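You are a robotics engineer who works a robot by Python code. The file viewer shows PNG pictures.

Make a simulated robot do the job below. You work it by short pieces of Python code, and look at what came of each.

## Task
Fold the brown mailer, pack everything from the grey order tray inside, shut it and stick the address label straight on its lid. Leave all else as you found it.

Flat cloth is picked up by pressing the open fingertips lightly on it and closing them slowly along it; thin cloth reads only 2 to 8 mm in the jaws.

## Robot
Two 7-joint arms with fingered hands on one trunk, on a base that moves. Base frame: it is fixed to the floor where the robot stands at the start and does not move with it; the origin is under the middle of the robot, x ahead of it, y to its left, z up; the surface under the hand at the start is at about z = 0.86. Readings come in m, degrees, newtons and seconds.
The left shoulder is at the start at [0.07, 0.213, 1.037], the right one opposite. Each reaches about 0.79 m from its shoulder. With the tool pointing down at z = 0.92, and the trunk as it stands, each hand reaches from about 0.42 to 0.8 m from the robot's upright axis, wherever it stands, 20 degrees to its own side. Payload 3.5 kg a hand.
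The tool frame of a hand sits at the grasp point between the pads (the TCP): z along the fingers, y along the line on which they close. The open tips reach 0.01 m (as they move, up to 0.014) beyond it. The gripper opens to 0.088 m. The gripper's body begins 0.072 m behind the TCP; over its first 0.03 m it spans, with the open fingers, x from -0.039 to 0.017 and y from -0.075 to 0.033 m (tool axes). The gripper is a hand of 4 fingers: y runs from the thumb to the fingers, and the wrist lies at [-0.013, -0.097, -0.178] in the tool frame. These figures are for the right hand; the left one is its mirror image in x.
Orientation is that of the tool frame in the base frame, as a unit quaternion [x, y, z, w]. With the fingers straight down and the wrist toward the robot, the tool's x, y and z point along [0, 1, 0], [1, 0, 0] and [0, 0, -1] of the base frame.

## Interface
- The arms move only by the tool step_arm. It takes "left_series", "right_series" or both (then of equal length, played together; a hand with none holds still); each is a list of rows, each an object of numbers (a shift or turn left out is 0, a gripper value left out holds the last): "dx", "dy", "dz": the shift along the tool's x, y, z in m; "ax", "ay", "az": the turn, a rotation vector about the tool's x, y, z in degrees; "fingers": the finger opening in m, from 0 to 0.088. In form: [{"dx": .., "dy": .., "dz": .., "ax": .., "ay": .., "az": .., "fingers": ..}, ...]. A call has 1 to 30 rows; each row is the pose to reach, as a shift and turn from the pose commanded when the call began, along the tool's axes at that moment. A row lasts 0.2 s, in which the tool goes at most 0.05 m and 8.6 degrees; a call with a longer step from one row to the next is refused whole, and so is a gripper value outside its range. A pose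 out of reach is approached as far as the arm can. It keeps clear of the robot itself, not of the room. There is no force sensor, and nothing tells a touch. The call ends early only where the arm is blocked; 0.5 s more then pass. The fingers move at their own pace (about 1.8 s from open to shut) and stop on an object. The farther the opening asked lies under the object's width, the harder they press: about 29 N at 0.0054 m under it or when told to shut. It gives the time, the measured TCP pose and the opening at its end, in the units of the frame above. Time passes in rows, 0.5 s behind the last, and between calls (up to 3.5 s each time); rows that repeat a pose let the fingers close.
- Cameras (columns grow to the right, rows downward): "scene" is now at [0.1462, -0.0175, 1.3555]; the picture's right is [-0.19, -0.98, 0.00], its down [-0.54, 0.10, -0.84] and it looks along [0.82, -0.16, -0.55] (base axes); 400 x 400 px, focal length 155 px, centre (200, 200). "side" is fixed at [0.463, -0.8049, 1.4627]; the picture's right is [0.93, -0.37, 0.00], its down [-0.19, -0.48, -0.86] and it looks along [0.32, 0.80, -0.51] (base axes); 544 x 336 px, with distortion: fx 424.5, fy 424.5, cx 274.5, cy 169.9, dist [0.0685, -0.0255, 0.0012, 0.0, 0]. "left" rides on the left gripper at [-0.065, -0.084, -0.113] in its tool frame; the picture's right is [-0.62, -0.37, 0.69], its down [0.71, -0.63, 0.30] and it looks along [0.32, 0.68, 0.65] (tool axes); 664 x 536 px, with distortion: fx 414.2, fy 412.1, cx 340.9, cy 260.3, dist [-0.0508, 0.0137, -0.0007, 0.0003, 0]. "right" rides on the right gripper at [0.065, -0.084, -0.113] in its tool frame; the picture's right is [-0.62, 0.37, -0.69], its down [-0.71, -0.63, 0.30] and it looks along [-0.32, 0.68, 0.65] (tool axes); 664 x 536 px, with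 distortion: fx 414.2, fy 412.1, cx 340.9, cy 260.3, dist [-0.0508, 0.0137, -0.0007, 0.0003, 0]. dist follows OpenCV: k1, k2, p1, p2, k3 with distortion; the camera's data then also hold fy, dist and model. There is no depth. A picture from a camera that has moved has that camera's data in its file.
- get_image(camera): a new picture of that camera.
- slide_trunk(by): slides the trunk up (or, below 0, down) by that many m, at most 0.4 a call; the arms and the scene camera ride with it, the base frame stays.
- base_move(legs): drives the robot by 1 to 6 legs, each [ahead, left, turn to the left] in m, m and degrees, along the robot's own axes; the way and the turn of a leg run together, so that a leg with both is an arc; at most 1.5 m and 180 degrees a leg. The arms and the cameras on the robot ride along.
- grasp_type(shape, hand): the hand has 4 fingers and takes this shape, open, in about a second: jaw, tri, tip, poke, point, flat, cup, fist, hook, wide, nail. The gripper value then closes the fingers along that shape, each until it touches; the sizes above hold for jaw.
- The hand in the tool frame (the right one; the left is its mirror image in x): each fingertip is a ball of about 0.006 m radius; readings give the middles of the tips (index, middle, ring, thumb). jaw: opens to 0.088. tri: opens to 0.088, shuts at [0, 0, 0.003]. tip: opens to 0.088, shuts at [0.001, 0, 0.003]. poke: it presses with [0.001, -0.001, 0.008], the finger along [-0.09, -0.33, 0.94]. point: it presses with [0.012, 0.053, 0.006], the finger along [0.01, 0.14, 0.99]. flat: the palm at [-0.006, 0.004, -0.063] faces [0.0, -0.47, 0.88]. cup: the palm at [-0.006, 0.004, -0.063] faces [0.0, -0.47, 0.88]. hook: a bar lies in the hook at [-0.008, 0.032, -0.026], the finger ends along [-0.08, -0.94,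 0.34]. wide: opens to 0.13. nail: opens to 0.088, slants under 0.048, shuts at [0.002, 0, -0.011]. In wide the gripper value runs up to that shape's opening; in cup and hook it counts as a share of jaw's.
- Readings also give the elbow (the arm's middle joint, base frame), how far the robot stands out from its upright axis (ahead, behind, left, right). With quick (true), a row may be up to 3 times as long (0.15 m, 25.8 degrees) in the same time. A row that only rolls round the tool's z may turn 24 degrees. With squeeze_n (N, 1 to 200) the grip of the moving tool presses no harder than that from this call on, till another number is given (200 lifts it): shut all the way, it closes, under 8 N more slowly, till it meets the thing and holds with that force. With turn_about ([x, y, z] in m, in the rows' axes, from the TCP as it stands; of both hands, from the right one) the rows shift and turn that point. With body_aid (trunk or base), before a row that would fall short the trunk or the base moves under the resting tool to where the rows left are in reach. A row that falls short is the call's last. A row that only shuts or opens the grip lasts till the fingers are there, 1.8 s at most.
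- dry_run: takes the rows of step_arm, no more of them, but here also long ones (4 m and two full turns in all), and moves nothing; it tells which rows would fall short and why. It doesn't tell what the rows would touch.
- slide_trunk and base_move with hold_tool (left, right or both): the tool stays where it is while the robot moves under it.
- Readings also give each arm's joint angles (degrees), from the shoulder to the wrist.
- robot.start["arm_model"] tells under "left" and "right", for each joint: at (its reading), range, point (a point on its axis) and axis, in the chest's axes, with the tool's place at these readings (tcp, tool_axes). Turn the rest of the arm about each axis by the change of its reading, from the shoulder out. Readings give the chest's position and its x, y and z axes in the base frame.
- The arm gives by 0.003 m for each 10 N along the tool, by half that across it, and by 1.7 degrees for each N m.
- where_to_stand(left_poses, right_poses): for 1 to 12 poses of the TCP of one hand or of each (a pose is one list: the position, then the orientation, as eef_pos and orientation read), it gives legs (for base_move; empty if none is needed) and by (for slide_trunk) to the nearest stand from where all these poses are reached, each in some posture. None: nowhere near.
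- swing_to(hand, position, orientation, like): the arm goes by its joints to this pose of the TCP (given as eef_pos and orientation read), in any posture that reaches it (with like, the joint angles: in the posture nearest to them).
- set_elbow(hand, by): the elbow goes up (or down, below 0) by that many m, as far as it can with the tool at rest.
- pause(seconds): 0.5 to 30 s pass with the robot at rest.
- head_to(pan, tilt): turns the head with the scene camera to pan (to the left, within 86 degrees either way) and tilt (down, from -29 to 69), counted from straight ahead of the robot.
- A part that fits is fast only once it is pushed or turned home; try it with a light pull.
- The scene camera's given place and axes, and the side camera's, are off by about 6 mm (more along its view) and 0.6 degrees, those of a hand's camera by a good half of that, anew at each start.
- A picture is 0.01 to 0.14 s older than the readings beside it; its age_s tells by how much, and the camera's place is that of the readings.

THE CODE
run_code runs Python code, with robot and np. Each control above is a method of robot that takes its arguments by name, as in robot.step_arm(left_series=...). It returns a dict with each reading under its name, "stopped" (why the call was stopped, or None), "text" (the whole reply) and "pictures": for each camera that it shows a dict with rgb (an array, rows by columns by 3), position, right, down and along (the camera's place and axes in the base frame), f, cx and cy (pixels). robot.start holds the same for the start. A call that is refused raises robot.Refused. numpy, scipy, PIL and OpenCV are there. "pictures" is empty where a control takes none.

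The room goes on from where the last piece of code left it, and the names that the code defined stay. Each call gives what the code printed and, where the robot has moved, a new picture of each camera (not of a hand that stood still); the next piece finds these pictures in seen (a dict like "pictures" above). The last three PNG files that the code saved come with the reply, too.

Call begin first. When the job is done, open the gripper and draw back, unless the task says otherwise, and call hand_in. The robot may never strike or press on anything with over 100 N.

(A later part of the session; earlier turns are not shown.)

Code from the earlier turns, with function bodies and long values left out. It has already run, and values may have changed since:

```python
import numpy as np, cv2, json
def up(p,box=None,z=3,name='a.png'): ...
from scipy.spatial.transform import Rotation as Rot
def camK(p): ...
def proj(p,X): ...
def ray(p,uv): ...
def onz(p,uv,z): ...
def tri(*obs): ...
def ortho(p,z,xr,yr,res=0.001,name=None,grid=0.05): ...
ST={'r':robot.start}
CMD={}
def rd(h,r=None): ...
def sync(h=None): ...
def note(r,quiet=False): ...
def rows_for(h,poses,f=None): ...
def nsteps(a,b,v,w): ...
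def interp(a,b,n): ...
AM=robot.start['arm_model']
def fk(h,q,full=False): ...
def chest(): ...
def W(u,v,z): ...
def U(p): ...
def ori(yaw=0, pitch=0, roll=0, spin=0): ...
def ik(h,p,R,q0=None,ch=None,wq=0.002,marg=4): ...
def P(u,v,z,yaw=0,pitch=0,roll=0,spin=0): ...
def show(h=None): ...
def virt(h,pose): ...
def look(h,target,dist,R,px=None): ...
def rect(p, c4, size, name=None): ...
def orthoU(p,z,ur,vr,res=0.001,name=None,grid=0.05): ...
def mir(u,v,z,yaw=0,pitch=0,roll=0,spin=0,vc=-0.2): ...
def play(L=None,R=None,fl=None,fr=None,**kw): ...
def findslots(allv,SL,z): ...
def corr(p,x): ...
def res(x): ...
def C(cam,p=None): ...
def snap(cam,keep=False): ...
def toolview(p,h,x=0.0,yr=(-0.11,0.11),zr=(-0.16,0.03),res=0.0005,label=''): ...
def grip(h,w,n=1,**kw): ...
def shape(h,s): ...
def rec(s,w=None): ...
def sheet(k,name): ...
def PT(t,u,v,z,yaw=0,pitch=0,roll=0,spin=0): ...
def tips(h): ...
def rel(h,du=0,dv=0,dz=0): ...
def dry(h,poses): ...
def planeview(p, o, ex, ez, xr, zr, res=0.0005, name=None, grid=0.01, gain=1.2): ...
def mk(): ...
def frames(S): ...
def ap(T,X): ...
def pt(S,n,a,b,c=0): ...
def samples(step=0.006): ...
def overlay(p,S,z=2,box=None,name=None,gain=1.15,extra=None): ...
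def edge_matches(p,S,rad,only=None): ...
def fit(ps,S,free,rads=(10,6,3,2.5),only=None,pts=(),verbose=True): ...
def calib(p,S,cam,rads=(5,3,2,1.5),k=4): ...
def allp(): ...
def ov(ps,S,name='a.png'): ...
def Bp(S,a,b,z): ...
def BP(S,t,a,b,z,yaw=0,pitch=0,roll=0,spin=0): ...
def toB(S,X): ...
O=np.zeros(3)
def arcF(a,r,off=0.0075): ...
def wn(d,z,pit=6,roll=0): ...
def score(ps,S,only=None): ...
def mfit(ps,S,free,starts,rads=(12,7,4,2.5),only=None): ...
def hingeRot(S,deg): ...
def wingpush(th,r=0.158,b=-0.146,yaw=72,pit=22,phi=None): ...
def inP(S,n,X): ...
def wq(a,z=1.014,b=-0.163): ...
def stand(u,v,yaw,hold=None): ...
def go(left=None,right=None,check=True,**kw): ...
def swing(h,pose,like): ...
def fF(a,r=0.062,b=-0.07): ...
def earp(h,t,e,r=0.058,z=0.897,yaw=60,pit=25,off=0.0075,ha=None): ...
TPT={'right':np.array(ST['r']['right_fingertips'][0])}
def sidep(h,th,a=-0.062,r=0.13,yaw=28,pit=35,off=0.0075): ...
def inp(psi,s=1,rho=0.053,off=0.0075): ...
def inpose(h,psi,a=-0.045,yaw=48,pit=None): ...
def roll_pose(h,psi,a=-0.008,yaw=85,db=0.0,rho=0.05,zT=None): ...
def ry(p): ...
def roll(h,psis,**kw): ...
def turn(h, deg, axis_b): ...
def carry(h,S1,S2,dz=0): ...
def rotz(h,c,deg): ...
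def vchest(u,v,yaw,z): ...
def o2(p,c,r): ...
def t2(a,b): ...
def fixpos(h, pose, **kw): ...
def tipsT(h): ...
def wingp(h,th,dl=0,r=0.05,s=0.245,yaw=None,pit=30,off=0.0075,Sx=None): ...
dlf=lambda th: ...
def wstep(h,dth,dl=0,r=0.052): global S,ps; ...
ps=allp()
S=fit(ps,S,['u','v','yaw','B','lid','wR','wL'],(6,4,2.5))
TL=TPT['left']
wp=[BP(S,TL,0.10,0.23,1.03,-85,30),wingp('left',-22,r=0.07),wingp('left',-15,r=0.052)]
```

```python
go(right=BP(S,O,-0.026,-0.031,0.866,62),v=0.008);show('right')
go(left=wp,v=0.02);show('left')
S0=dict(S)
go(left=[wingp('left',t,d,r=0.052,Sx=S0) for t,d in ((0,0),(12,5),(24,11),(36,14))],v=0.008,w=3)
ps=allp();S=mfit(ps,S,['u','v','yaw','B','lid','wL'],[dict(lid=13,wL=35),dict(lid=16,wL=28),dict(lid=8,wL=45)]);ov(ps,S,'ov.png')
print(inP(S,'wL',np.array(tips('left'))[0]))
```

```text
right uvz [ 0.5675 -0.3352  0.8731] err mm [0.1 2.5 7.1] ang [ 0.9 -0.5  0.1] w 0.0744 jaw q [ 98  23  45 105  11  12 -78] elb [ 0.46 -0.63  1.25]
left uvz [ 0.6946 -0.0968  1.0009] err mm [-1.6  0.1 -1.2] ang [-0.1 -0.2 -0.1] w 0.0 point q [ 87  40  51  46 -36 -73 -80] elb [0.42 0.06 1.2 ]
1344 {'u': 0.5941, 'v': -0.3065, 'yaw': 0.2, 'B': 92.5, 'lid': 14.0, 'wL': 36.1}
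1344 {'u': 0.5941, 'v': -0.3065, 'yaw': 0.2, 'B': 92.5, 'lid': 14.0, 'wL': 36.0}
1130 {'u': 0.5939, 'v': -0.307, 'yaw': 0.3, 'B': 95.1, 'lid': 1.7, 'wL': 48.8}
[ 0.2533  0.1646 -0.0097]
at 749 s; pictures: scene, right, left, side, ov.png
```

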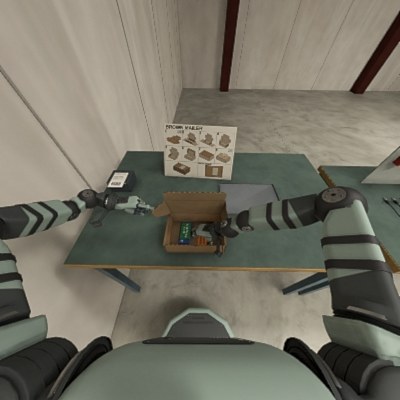

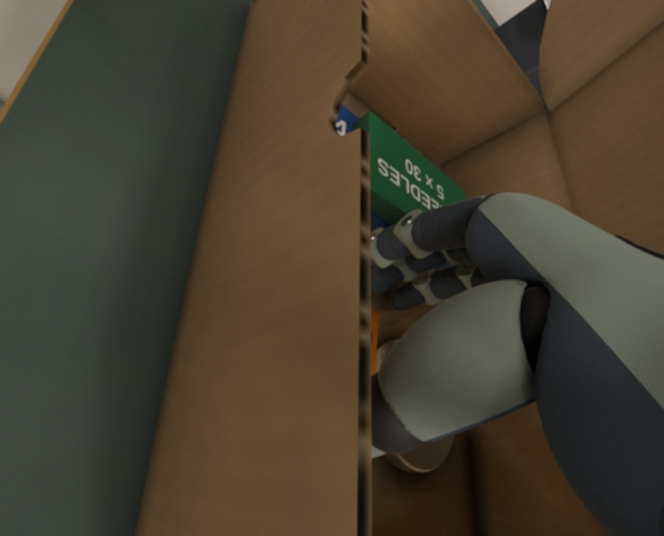

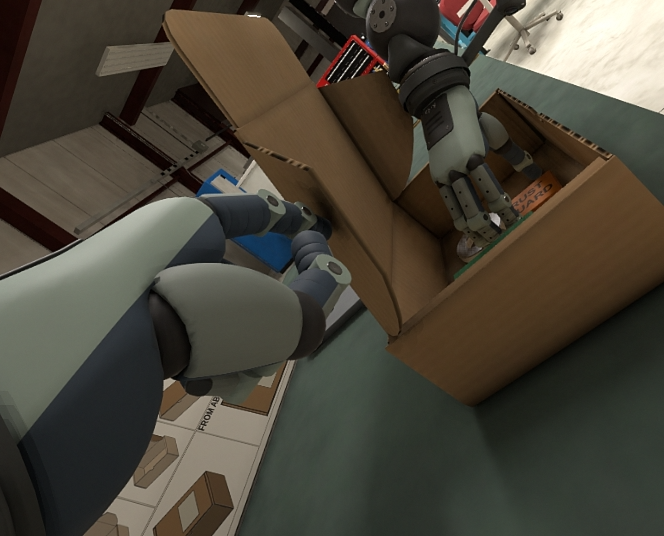

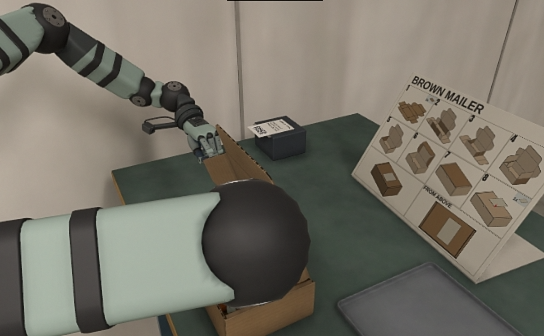

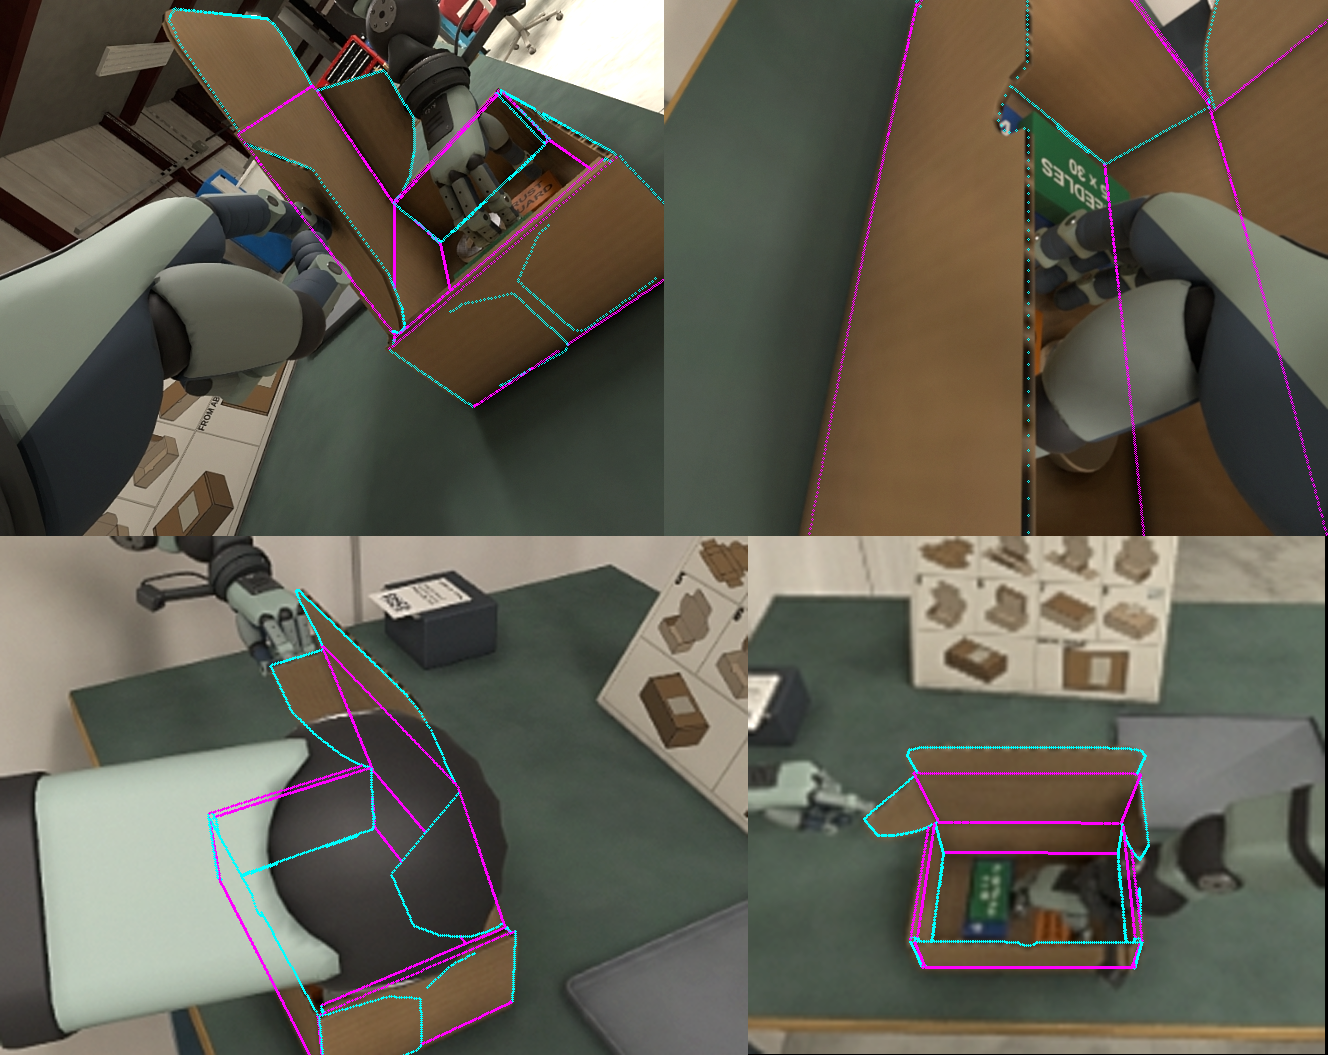

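```python
wstep('left',15,0,0.05);wstep('left',15,-2.5,0.05);wstep('left',15,-4,0.05);wstep('left',16,-4.5,0.05);wstep('left',16,-4,0.05);ov(ps,S,'ov.png')
```

```text
1349 {'u': 0.5926, 'v': -0.3049, 'yaw': -0.0, 'B': 90.2, 'lid': 17.1, 'wL': 51.4} [ 0.2479  0.1665 -0.0096]
1381 {'u': 0.5941, 'v': -0.3041, 'yaw': 0.0, 'B': 93.0, 'lid': 13.3, 'wL': 65.5} [ 0.2461  0.1621 -0.0084]
1426 {'u': 0.5945, 'v': -0.305, 'yaw': -0.2, 'B': 91.8, 'lid': 11.6, 'wL': 80.7} [ 0.249   0.1666 -0.011 ]
1427 {'u': 0.5937, 'v': -0.305, 'yaw': -0.1, 'B': 91.4, 'lid': 7.9, 'wL': 96.3} [ 0.2481  0.1639 -0.0069]
1340 {'u': 0.594, 'v': -0.3053, 'yaw': -0.2, 'B': 91.3, 'lid': 5.5, 'wL': 108.5} [ 0.2474  0.1635 -0.0064]
at 755 s; pictures: scene, right, left, side, ov.png
```

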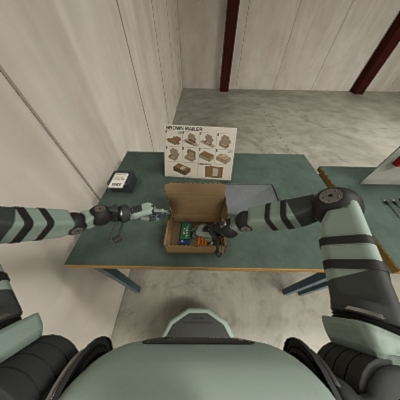

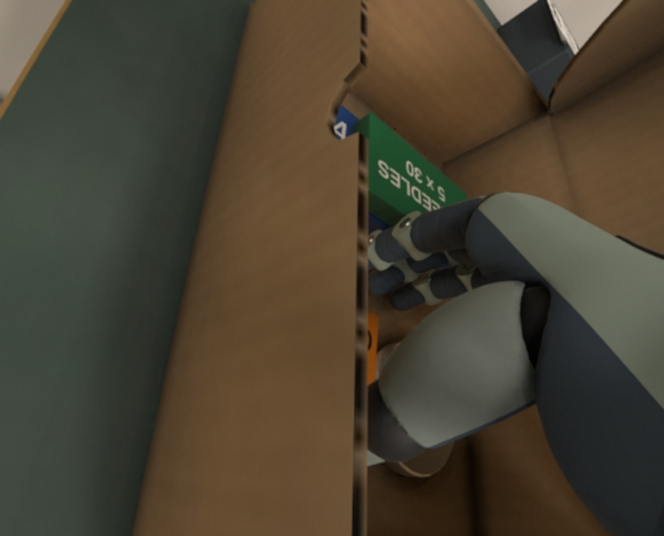

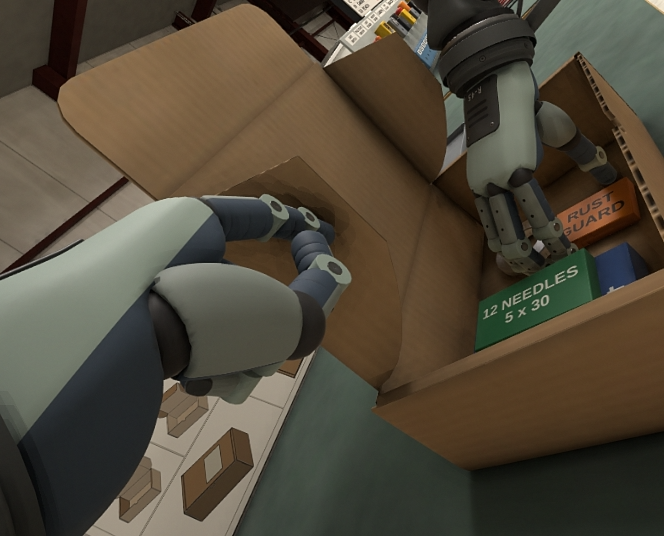

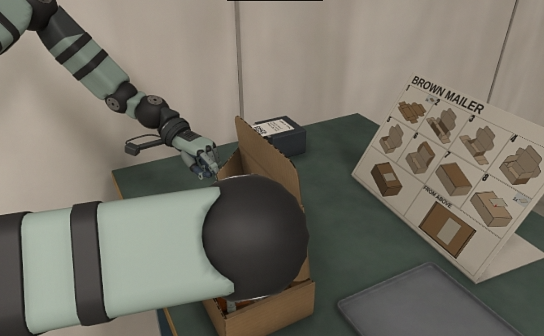

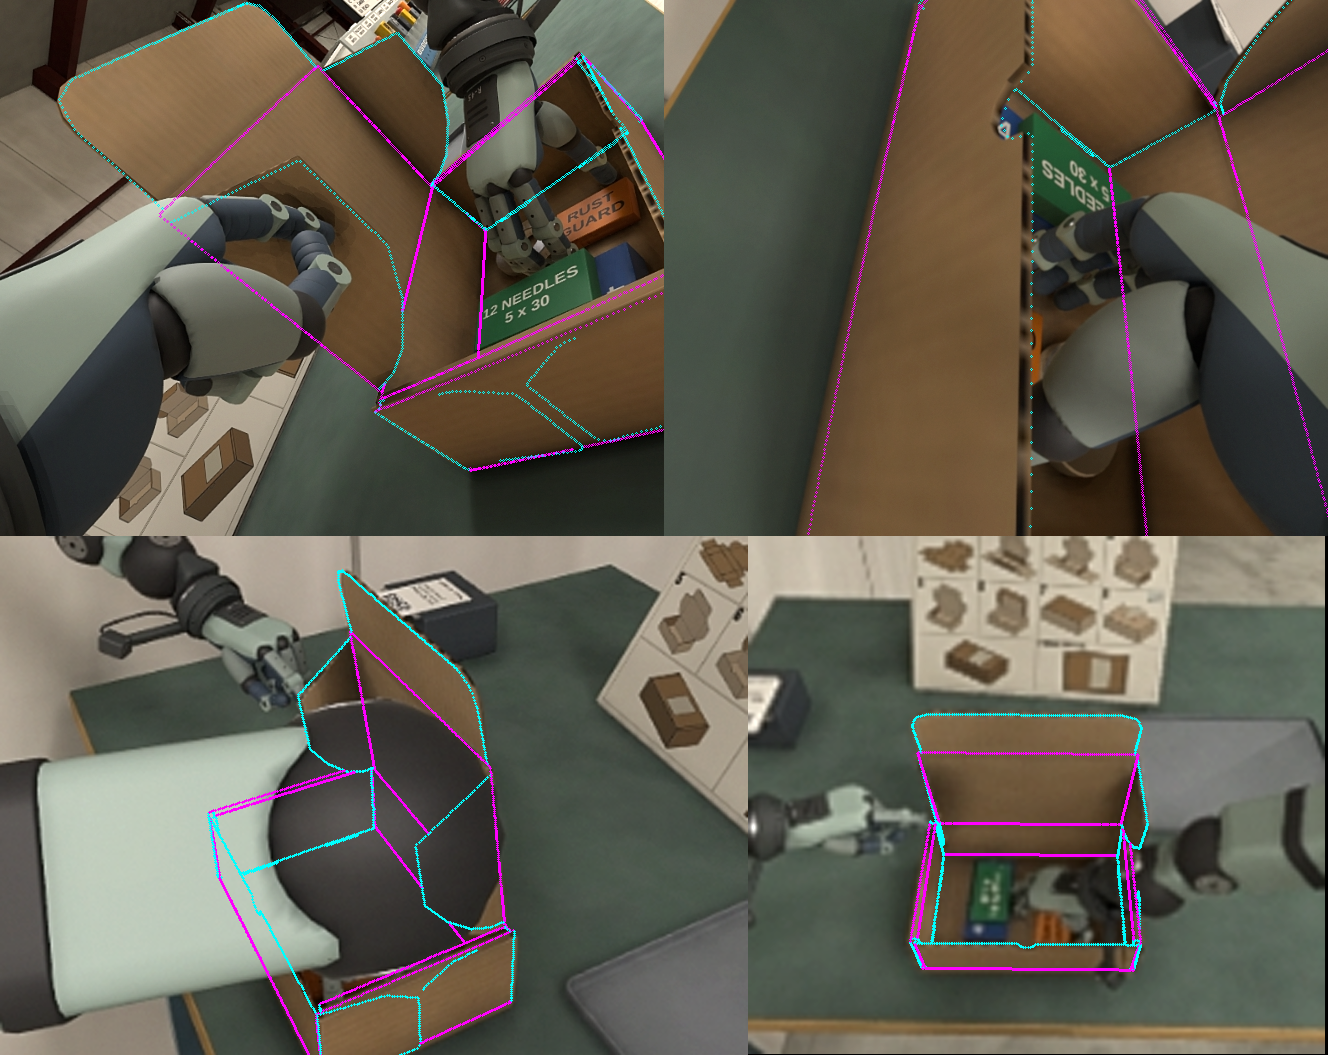

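```python
wstep('left',19,-4,0.05)
go(left=[wingp('left',t,r=0.05,Sx=S) for t in (110,95,78)]+[wingp('left',60,r=0.07,Sx=S)],v=0.012)
go(left=rel('left',dv=0.04,du=-0.02))
ps=allp();S=mfit(ps,S,['u','v','yaw','B','lid','wL','wR'],[dict(wL=85,lid=2),dict(wL=78,lid=2)]);ov(ps,S,'ov.png')
```

```text
1335 {'u': 0.5937, 'v': -0.3049, 'yaw': -0.2, 'B': 92.2, 'lid': 0.2, 'wL': 123.9} [ 0.2462  0.1639 -0.0058]
1537 {'u': 0.594, 'v': -0.3039, 'yaw': -0.2, 'B': 91.9, 'lid': 0.4, 'wL': 83.9, 'wR': 80.8}
1537 {'u': 0.594, 'v': -0.3039, 'yaw': -0.2, 'B': 91.9, 'lid': 0.4, 'wL': 83.9, 'wR': 80.8}
at 759 s; pictures: scene, left, side, ov.png
```

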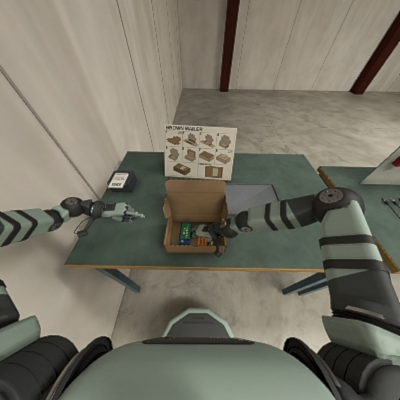

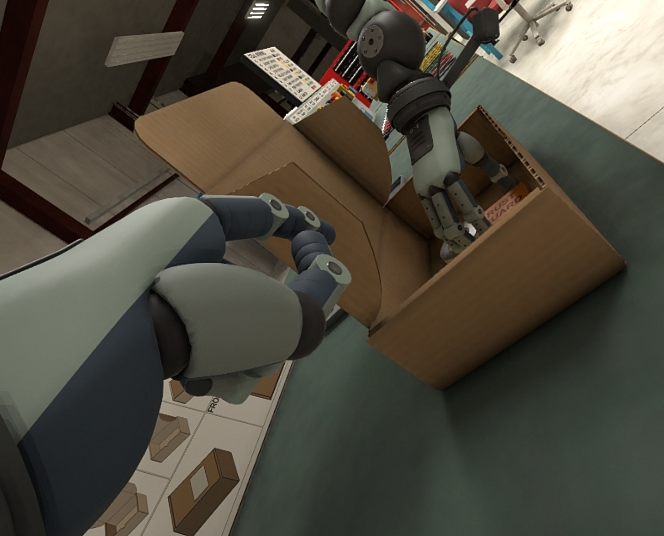

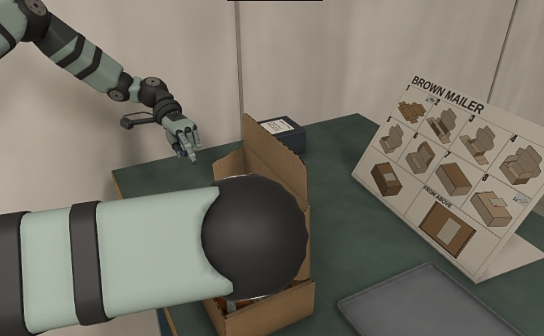

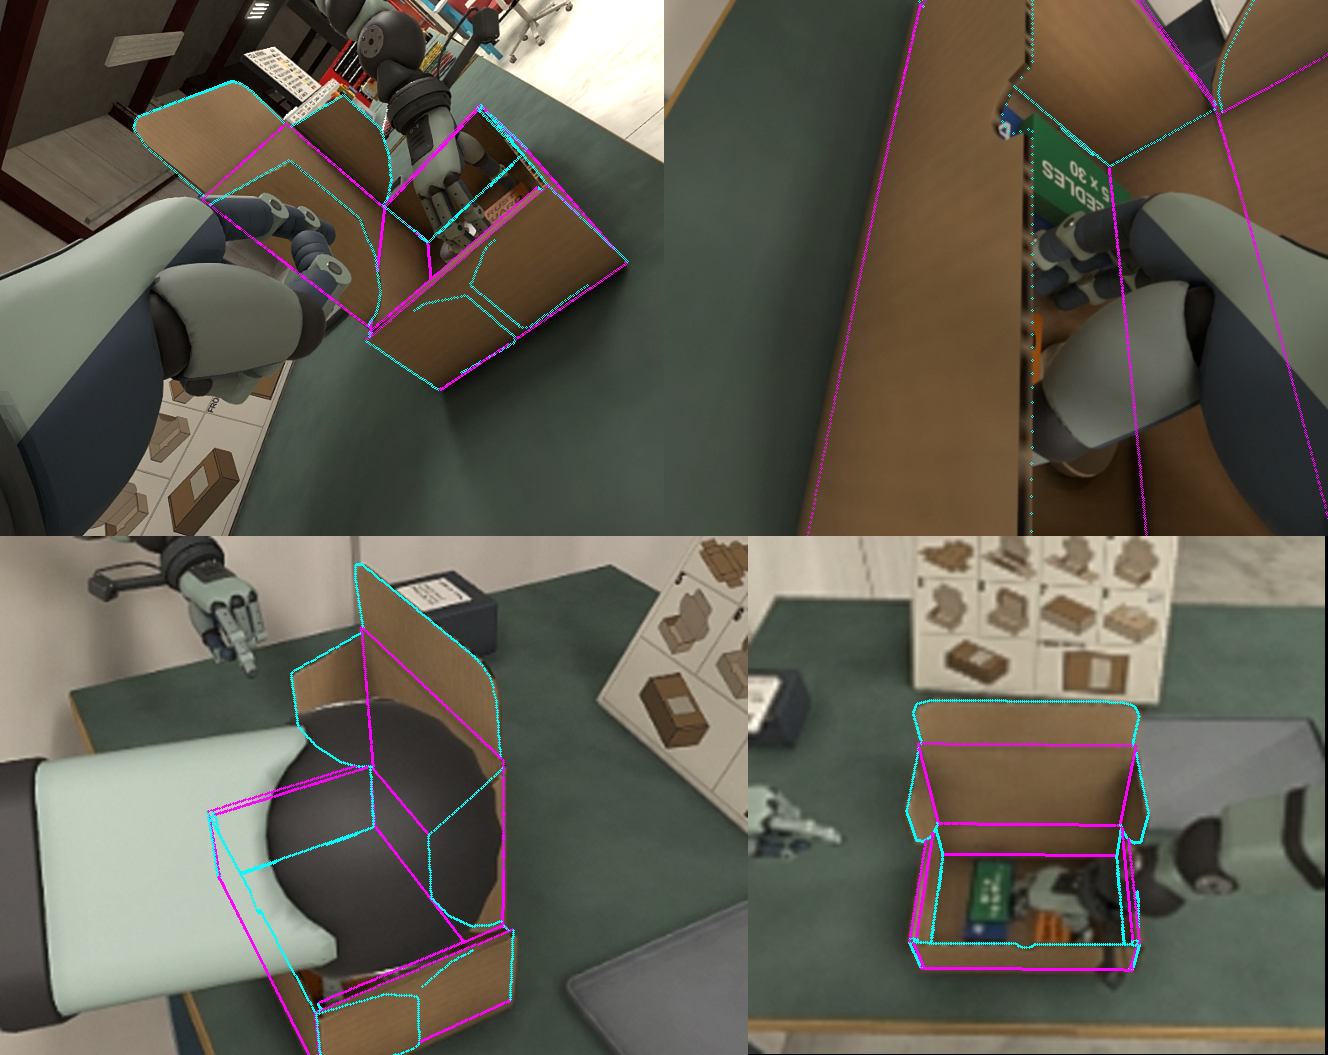

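```python
go(right=[rel('right',dz=0.04),BP(S,O,-0.045,-0.04,0.99,62),BP(S,O,-0.07,-0.04,1.12,45)],left=[rel('left',du=-0.01),rel('left',du=-0.03,dv=0.02),rel('left',du=-0.05,dv=0.02)],v=0.025)
grip('right',0.04)
ps=allp();S=fit(ps,S,['u','v','yaw','B','lid','wR','wL','tuck'],(6,4,2.5));ov(ps,S,'ov.png')
def tuckg(th,lid,b=-0.02,r=0.052,Sx=None,lead=0):
    s2=dict(Sx or S);s2['tuck']=th;s2['lid']=lid
    X=pt(s2,'tuck',0.307+r,b,0)
    return PT(np.array([0,0,0.003]),*X,s2['yaw'],s2['B']-90+lid+th+lead)
path=[tuckg(5,0,r=0.10),tuckg(5,0)]+[tuckg(t,-3) for t in (15,30,45,60,75,90,105)]
dry('right',path)
q0=ST['r']['right_joint angles']
for p_ in path:
    q0,e,a,el=ik('right',*p_,q0=q0);print(q0.round(),round(e,4),round(a,1),el.round(2),U(p_[0]).round(3))
```

```text
{'u': 0.5932, 'v': -0.3063, 'yaw': -0.1, 'B': 90.4, 'lid': 3.1, 'wR': 81.5, 'wL': 83.7, 'tuck': 1.1} n 2156 med 0.55
right hand would fall short: row 6, 7, 8, 9 (row 6: the arm would meet the robot's body; short by 0.016 m and 18.0 degrees; another posture of the arm reaches the last pose; with body_aid the robot looks for a place from which the rows are in reach)
right fingertips at the last pose, as now bent (base frame): [[0.655, -0.249, 1.102], [0.657, -0.263, 1.102], [0.655, -0.277, 1.103], [0.665, -0.253, 1.05]]
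[140.   4.  60.  93.  60.  -6.  -1.] 0.0 0.0 [ 0.39 -0.53  1.46] [ 0.661 -0.326  1.192]
[135.   4.  58.  96.  58.   0.   1.] 0.0 0.0 [ 0.41 -0.53  1.44] [ 0.666 -0.326  1.144]
[136.   3.  57. 101.  58.  10.   7.] 0.0 0.0 [ 0.41 -0.53  1.44] [ 0.667 -0.326  1.143]
[134.   0.  59. 113.  69.  31.  23.] 0.0 0.0 [ 0.41 -0.51  1.43] [ 0.653 -0.326  1.138]
[127.   0.  58. 119.  80.  50.  35.] 0.0109 5.9 [ 0.43 -0.51  1.41] [ 0.642 -0.326  1.129]
[123.   0.  52. 120.  80.  68.  37.] 0.0294 14.7 [ 0.44 -0.51  1.38] [ 0.632 -0.326  1.118]
[111.   2.  40. 120.   1. 111. -39.] 0.0134 6.2 [ 0.47 -0.53  1.32] [ 0.626 -0.326  1.105]
[110.   0.  38. 115.  14. 111. -26.] 0.0348 16.4 [ 0.47 -0.51  1.32] [ 0.624 -0.326  1.091]
[106.   0.  40. 109.  27. 111. -16.] 0.0545 28.0 [ 0.48 -0.51  1.3 ] [ 0.625 -0.326  1.077]
at 765 s; pictures: scene, right, left, side, ov.png
```

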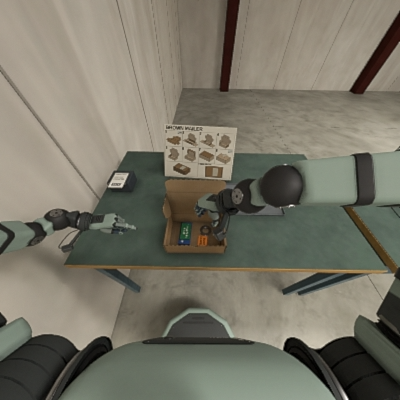

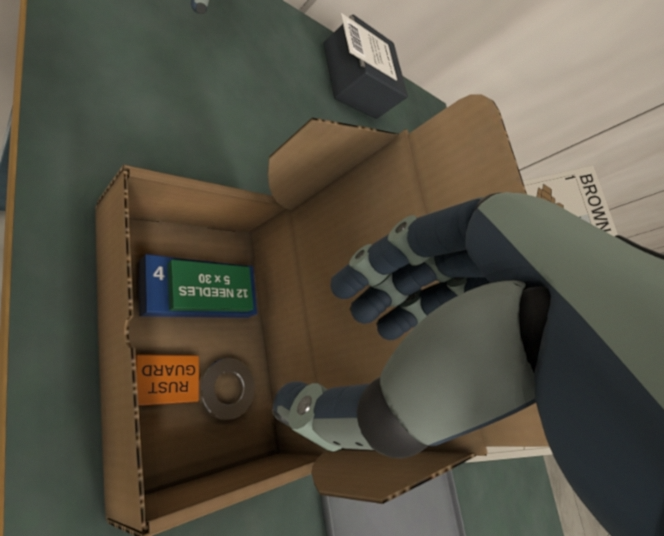

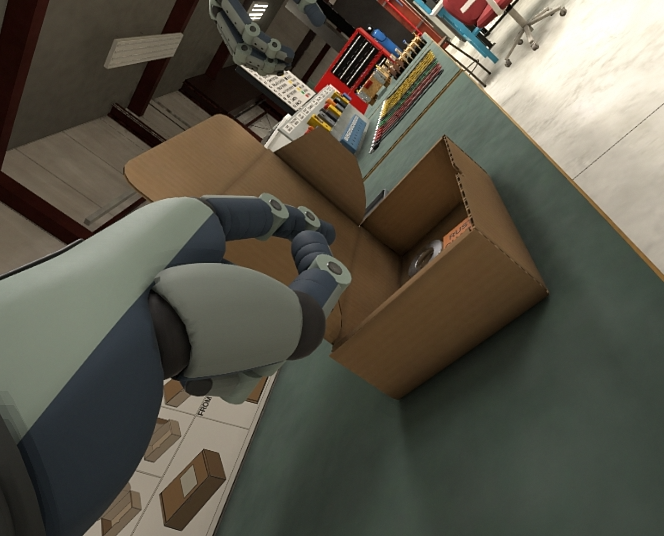

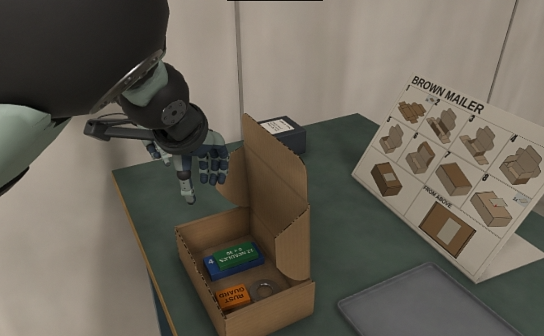

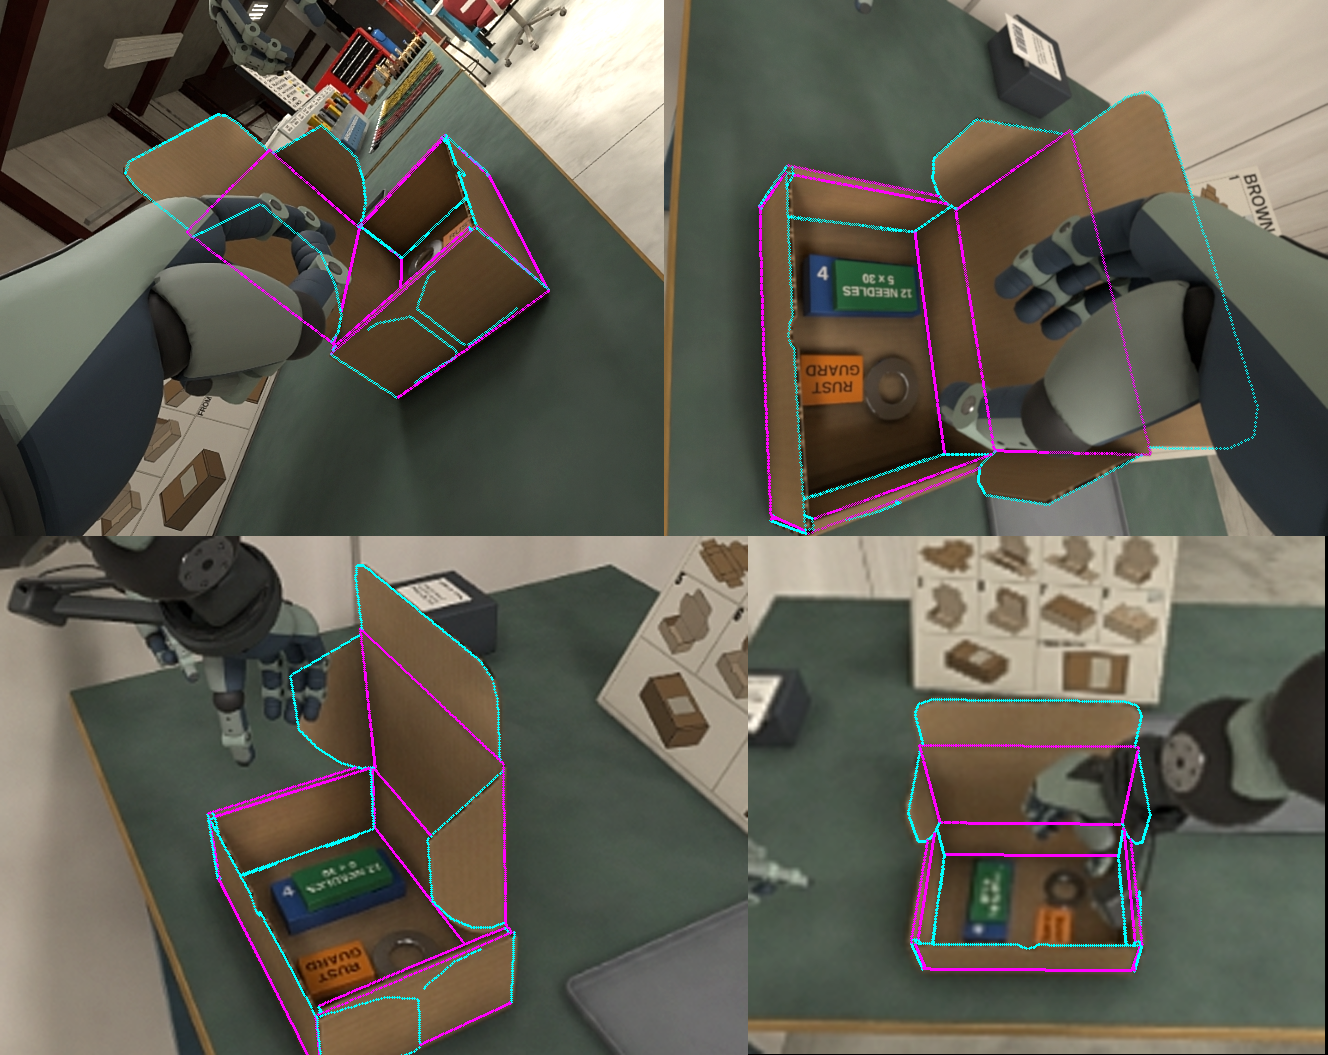

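```python
def tuckg(th,lid,b=-0.03,r=0.052,Sx=None,lead=0,gam=0,h='right'):
    s2=dict(Sx or S);s2['tuck']=th;s2['lid']=lid
    X=pt(s2,'tuck',0.307+r,b,0)
    R=ori(s2['yaw'],s2['B']-90+lid+th+lead)*Rot.from_euler('y',gam,degrees=True)
    return (W(*X)-R.apply([0,0,0.003]),R)
print(U(tuckg(0,0,gam=35)[1].apply([0,0,1])))
rg=np.array(AM['right']['range'])
res=[]
for su,sv in [(0.0,-0.32),(0.06,-0.32),(0.115,-0.32),(0.06,-0.2)]:
  for z in (1.04,1.14,1.235):
    for gam in (0,35):
        ch=vchest(su,sv,0,z);q0=np.array([120,40,20,95,20,0,-30.]);worst=0;Q=[]
        for t in (0,15,30,45,60,75,90,107):
            q0,e,a,el=ik('right',*tuckg(t,-4,gam=gam),q0=q0,ch=ch);worst=max(worst,a,e*1000);Q.append(q0)
        print(su,sv,z,gam,round(worst,1),Q[0].round(),Q[-1].round(),el.round(2))
```

```text
[ 0.0064  0.5736 -0.8191]
0.0 -0.32 1.04 0 40.9 [135.   0.  57.  45.  57. -27. -34.] [115.   0.  46.  90.  45. 111.  -0.] [ 0.34 -0.51  1.15]
0.0 -0.32 1.04 35 3.6 [129.   0.  32.  33.   7. -56.  17.] [  87.   22.   58.   75.  -80.   13. -106.] [ 0.35 -0.62  1.01]
0.0 -0.32 1.14 0 26.2 [122.   0.  72.  43.  66. -10. -42.] [106.   0.  44.  89.  44. 111.   1.] [ 0.36 -0.51  1.2 ]
0.0 -0.32 1.14 35 0.1 [125.   7.  46.  50.  24. -37.  -0.] [  67.   18.   72.   61.  -80.   -4. -107.] [ 0.33 -0.6   1.02]
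0.0 -0.32 1.235 0 35.4 [108.   0.  87.  40.  70.   8. -50.] [ 96.   0.  43.  85.  46. 111.   6.] [ 0.37 -0.51  1.25]
0.0 -0.32 1.235 35 0.2 [117.  12.  48.  60.  21. -24.  -3.] [  46.    3.  104.   32.  -75.  -40. -103.] [ 0.29 -0.52  1.04]
0.06 -0.32 1.04 0 25.6 [138.   0.  64.  49.  69. -26. -36.] [128.   0.  37. 108.  16. 111. -23.] [ 0.38 -0.52  1.2 ]
0.06 -0.32 1.04 35 0.0 [140.  10.  49.  59.  31. -42.   3.] [  85.   30.   63.   96.  -80.   10. -123.] [ 0.4  -0.66  1.01]
0.06 -0.32 1.14 0 32.3 [124.   0.  77.  48.  77.  -9. -40.] [115.   0.  39. 103.  27. 111. -14.] [ 0.41 -0.51  1.24]
0.06 -0.32 1.14 35 0.0 [133.  17.  51.  75.  28. -25.   3.] [  65.   27.   72.   84.  -80.   -5. -124.] [ 0.38 -0.64  1.02]
0.06 -0.32 1.235 0 39.9 [115.   0.  76.  53.  74.  -2. -35.] [101.   0.  40.  96.  36. 111.  -5.] [ 0.42 -0.51  1.27]
0.06 -0.32 1.235 35 0.0 [125.  20.  49.  83.  22. -12.   1.] [  47.   18.   85.   63.  -80.  -23. -117.] [ 0.34 -0.6   1.04]
0.115 -0.32 1.04 0 28.8 [141.   0.  71.  52.  80. -24. -36.] [137.   0.  34. 122.   2. 111. -32.] [ 0.4  -0.52  1.24]
0.115 -0.32 1.04 35 0.1 [147.  18.  53.  78.  35. -34.   6.] [  82.   35.   66.  112.  -80.    8. -137.] [ 0.44 -0.68  0.99]
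0.115 -0.32 1.14 0 45.3 [137.   0.  61.  67.  68. -24. -22.] [123.   0.  36. 117.  14. 111. -24.] [ 0.44 -0.52  1.28]
0.115 -0.32 1.14 35 0.1 [140.  23.  52.  92.  29. -18.   7.] [  62.   32.   72.  101.  -80.   -8. -137.] [ 0.41 -0.67  1.01]
0.115 -0.32 1.235 0 55.5 [136.   0.  49.  83.  50. -17.  -5.] [107.   0.  38. 109.  27. 111. -15.] [ 0.47 -0.52  1.3 ]
0.115 -0.32 1.235 35 0.1 [131.  25.  49.  99.  24.  -4.   5.] [  45.   26.   82.   82.  -80.  -22. -130.] [ 0.38 -0.64  1.03]
0.06 -0.2 1.04 0 19.8 [144.   0.  29.  48.  48. -53. -31.] [138.   0.  11. 118.   1. 111. -11.] [ 0.35 -0.41  1.24]
0.06 -0.2 1.04 35 0.0 [143.  23.  42.  62.  29. -48.  -7.] [  88.   48.   59.   99.  -80.    0. -111.] [ 0.35 -0.62  1.02]
0.06 -0.2 1.14 0 37.8 [143.   5.  30.  68.  39. -37. -19.] [125.   0.  12. 112.   6. 111.  -7.] [ 0.39 -0.41  1.28]
0.06 -0.2 1.14 35 0.0 [137.  31.  43.  78.  25. -31.  -8.] [  63.   44.   76.   87.  -80.  -14. -112.] [ 0.33 -0.6   1.03]
0.06 -0.2 1.235 0 52.7 [136.  10.  34.  79.  38. -21. -17.] [107.   0.  14.  99.  12. 111.  -2.] [ 0.42 -0.41  1.3 ]
0.06 -0.2 1.235 35 0.0 [129.  34.  41.  85.  19. -19. -10.] [  42.   33.   95.   66.  -80.  -32. -106.] [ 0.31 -0.55  1.04]
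at 765 s; pictures: none, as the robot has not moved
```

```python
for gam in (30,40,50):
    path=[tuckg(1,3,r=0.10,gam=gam),tuckg(1,3,gam=gam)]+[tuckg(t,-3,gam=gam) for t in (10,20,30,40,50,60,70,80,90,100,107)]
    print(gam);dry('right',path)
```

```text
30
every row is in reach
right fingertips at the last pose, as now bent (base frame): [[0.653, -0.26, 1.1], [0.662, -0.27, 1.102], [0.667, -0.284, 1.103], [0.668, -0.263, 1.049]]
40
every row is in reach
right fingertips at the last pose, as now bent (base frame): [[0.652, -0.26, 1.099], [0.663, -0.269, 1.102], [0.67, -0.282, 1.104], [0.668, -0.263, 1.049]]
50
every row is in reach
right fingertips at the last pose, as now bent (base frame): [[0.652, -0.261, 1.099], [0.664, -0.268, 1.102], [0.673, -0.279, 1.105], [0.668, -0.263, 1.049]]
at 765 s; pictures: scene, side
```

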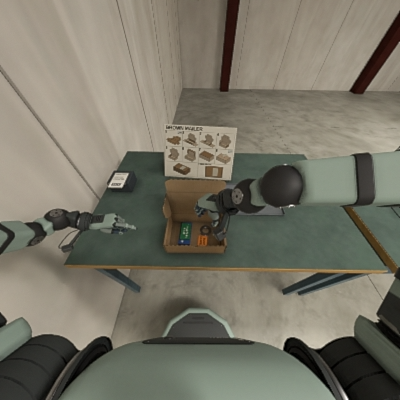

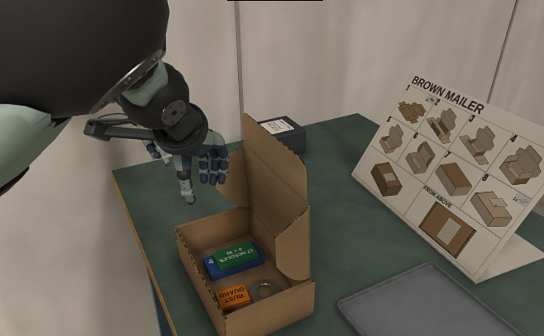

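```python
GAM=35
shape('left','jaw');grip('left',0.035)
go(left=[BP(S,O,-0.05,0.16,0.99,-85),BP(S,O,-0.047,0.121,0.97,-90),BP(S,O,-0.047,0.121,0.905,-90)],v=0.02)
grip('left',0.0,squeeze_n=20);note(robot.pause(seconds=0.5));show('left');print(toB(S,np.array(tips('left'))))
ps=allp();S=fit(ps,S,['u','v','yaw','B','lid','tuck'],(6,4,2.5))
grip('right',0.035)
go(right=[BP(S,O,-0.03,-0.04,1.20,25),tuckg(S['tuck'],S['lid'],r=0.11,gam=GAM)],v=0.025)
fixpos('right',tuckg(S['tuck'],S['lid'],r=0.051,gam=GAM),v=0.012)
show('right');print([inP(S,'tuck',t).round(4) for t in np.array(tips('right'))])
ps=allp();ov(ps,S,'ov.png')
```

```text
left uvz [ 0.5453 -0.186   0.9068] err mm [-1.1 -0.8  1.8] ang [-0.1  0.  -0.2] w 0.0006 jaw q [118  17   4 105 -26 -20 -95] elb [ 0.44 -0.02  1.35]
[[-0.054   0.1158  0.9028]
 [-0.0405  0.1152  0.9037]
 [-0.0238  0.1163  0.9065]
 [-0.0477  0.1326  0.9041]]
{'u': 0.5932, 'v': -0.3057, 'yaw': -0.1, 'B': 91.8, 'lid': 0.6, 'tuck': 1.8} n 1896 med 0.68
right uvz [ 0.6575 -0.3366  1.1396] err mm [-2.1  0.6 -2.5] ang [-0.   0.3  0.3] w 0.0351 jaw q [126  33  60 112  32  12   0] elb [ 0.41 -0.67  1.38]
[array([ 0.3577, -0.0244, -0.0209]), array([ 0.3504, -0.0365, -0.0207]), array([ 0.3447, -0.05  , -0.0219]), array([ 0.356 , -0.0297,  0.0258])]
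at 779 s; pictures: scene, right, left, side, ov.png
```

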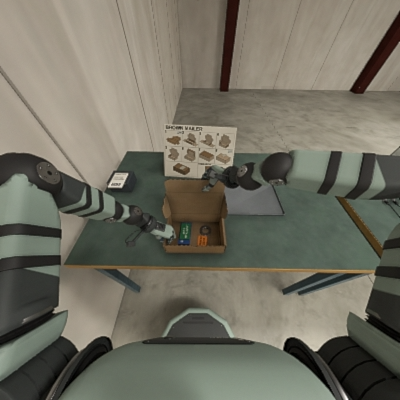

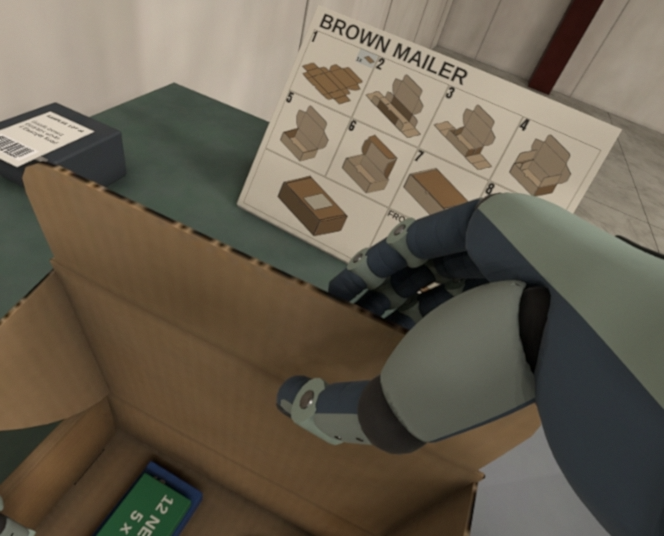

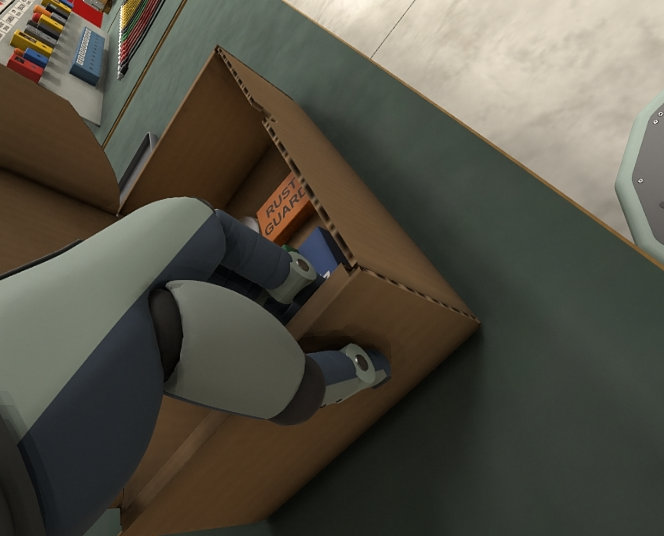

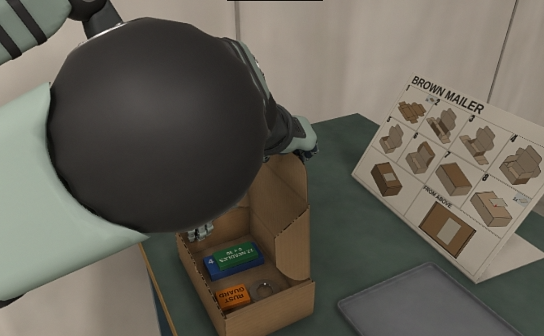

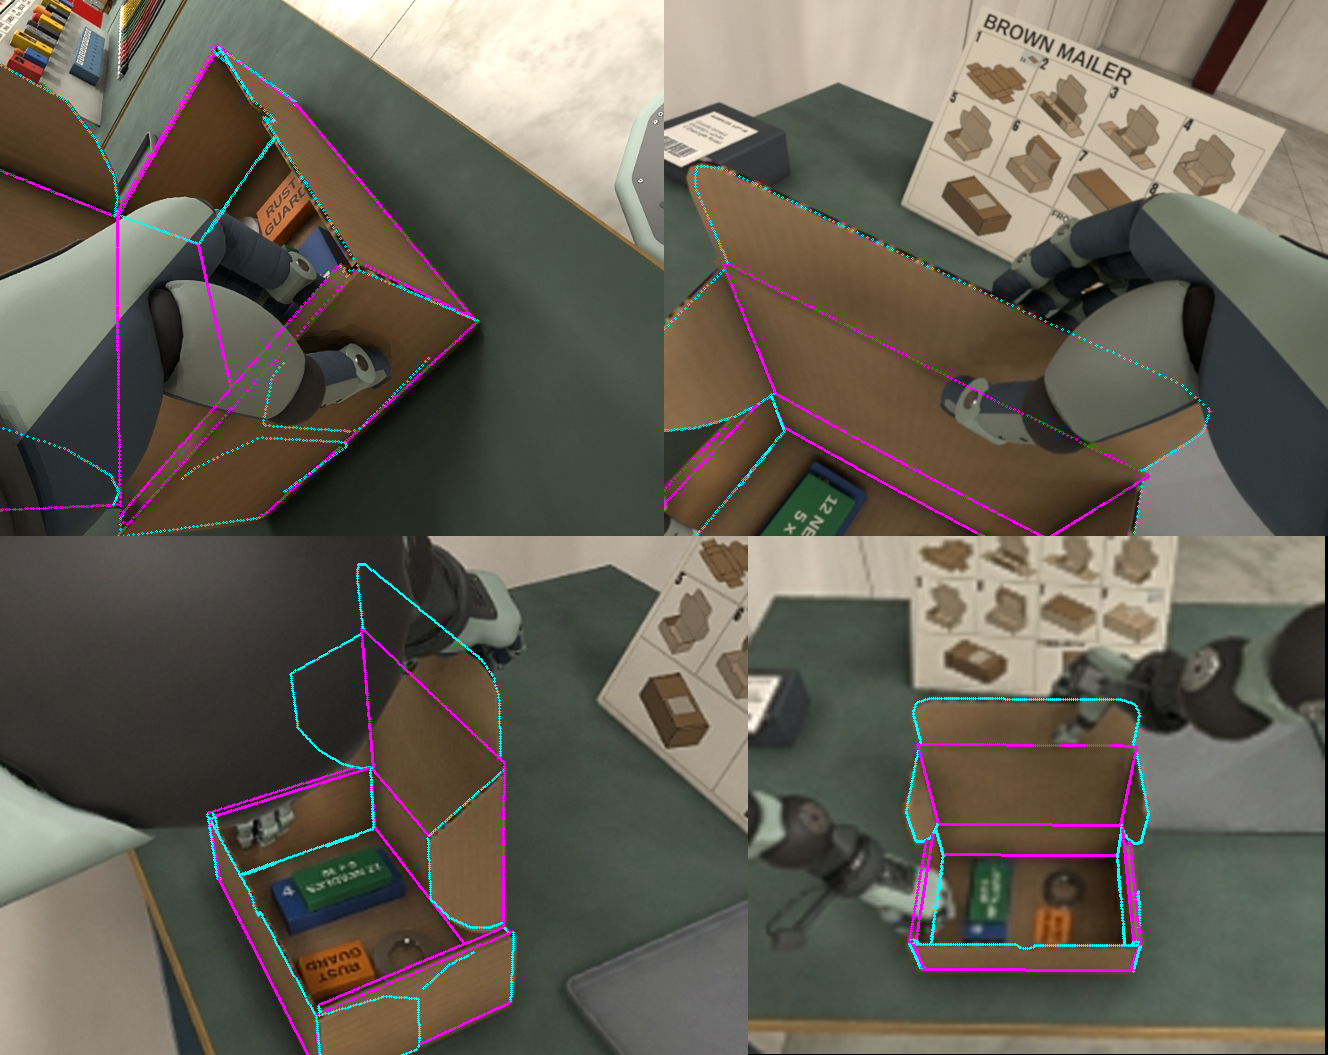

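```python
grip('right',0.0,squeeze_n=30);note(robot.pause(seconds=0.5));show('right')
print([inP(S,'tuck',t).round(4) for t in np.array(tips('right'))])
S0=dict(S)
e0=np.array(ST['r']['right_eef_pos'])-CMD['right'][0]
def tg(t,l,r=0.050): 
    q=tuckg(t,l,r=r,gam=GAM,Sx=S0);return (q[0]-e0,q[1])
go(right=[tg(8,5),tg(18,5),tg(30,3),tg(45,1)],v=0.008,w=3)
show('right')
ps=allp();S=mfit(ps,S,['u','v','yaw','B','lid','tuck'],[dict(lid=1,tuck=45),dict(lid=8,tuck=25)]);ov(ps,S,'ov.png')
print([inP(S,'tuck',t).round(4) for t in np.array(tips('right'))])
```

```text
right uvz [ 0.6584 -0.3367  1.1402] err mm [-1.2  0.5 -1.9] ang [-0.1  0.2  0.3] w 0.0002 jaw q [126  33  60 112  32  12   0] elb [ 0.41 -0.68  1.38]
[array([ 0.3585, -0.0251,  0.0003]), array([ 0.3505, -0.0366, -0.0002]), array([ 0.3448, -0.0505, -0.0006]), array([ 0.3569, -0.0296,  0.0085])]
right uvz [ 0.6228 -0.3381  1.1301] err mm [-1.9 -0.   4.1] ang [0.2 0.2 0.4] w 0.0002 jaw q [  98   37   47  131  -62   53 -100] elb [ 0.44 -0.7   1.25]
1205 {'u': 0.5942, 'v': -0.3047, 'yaw': -0.7, 'B': 91.3, 'lid': 8.6, 'tuck': 20.5}
1252 {'u': 0.5942, 'v': -0.3046, 'yaw': -0.5, 'B': 91.2, 'lid': 9.3, 'tuck': 18.5}
[array([ 0.3567, -0.0272, -0.0064]), array([ 0.3482, -0.0382, -0.0069]), array([ 0.3433, -0.0513, -0.007 ]), array([ 0.352 , -0.0313,  0.0017])]
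at 785 s; pictures: scene, right, side, ov.png
```

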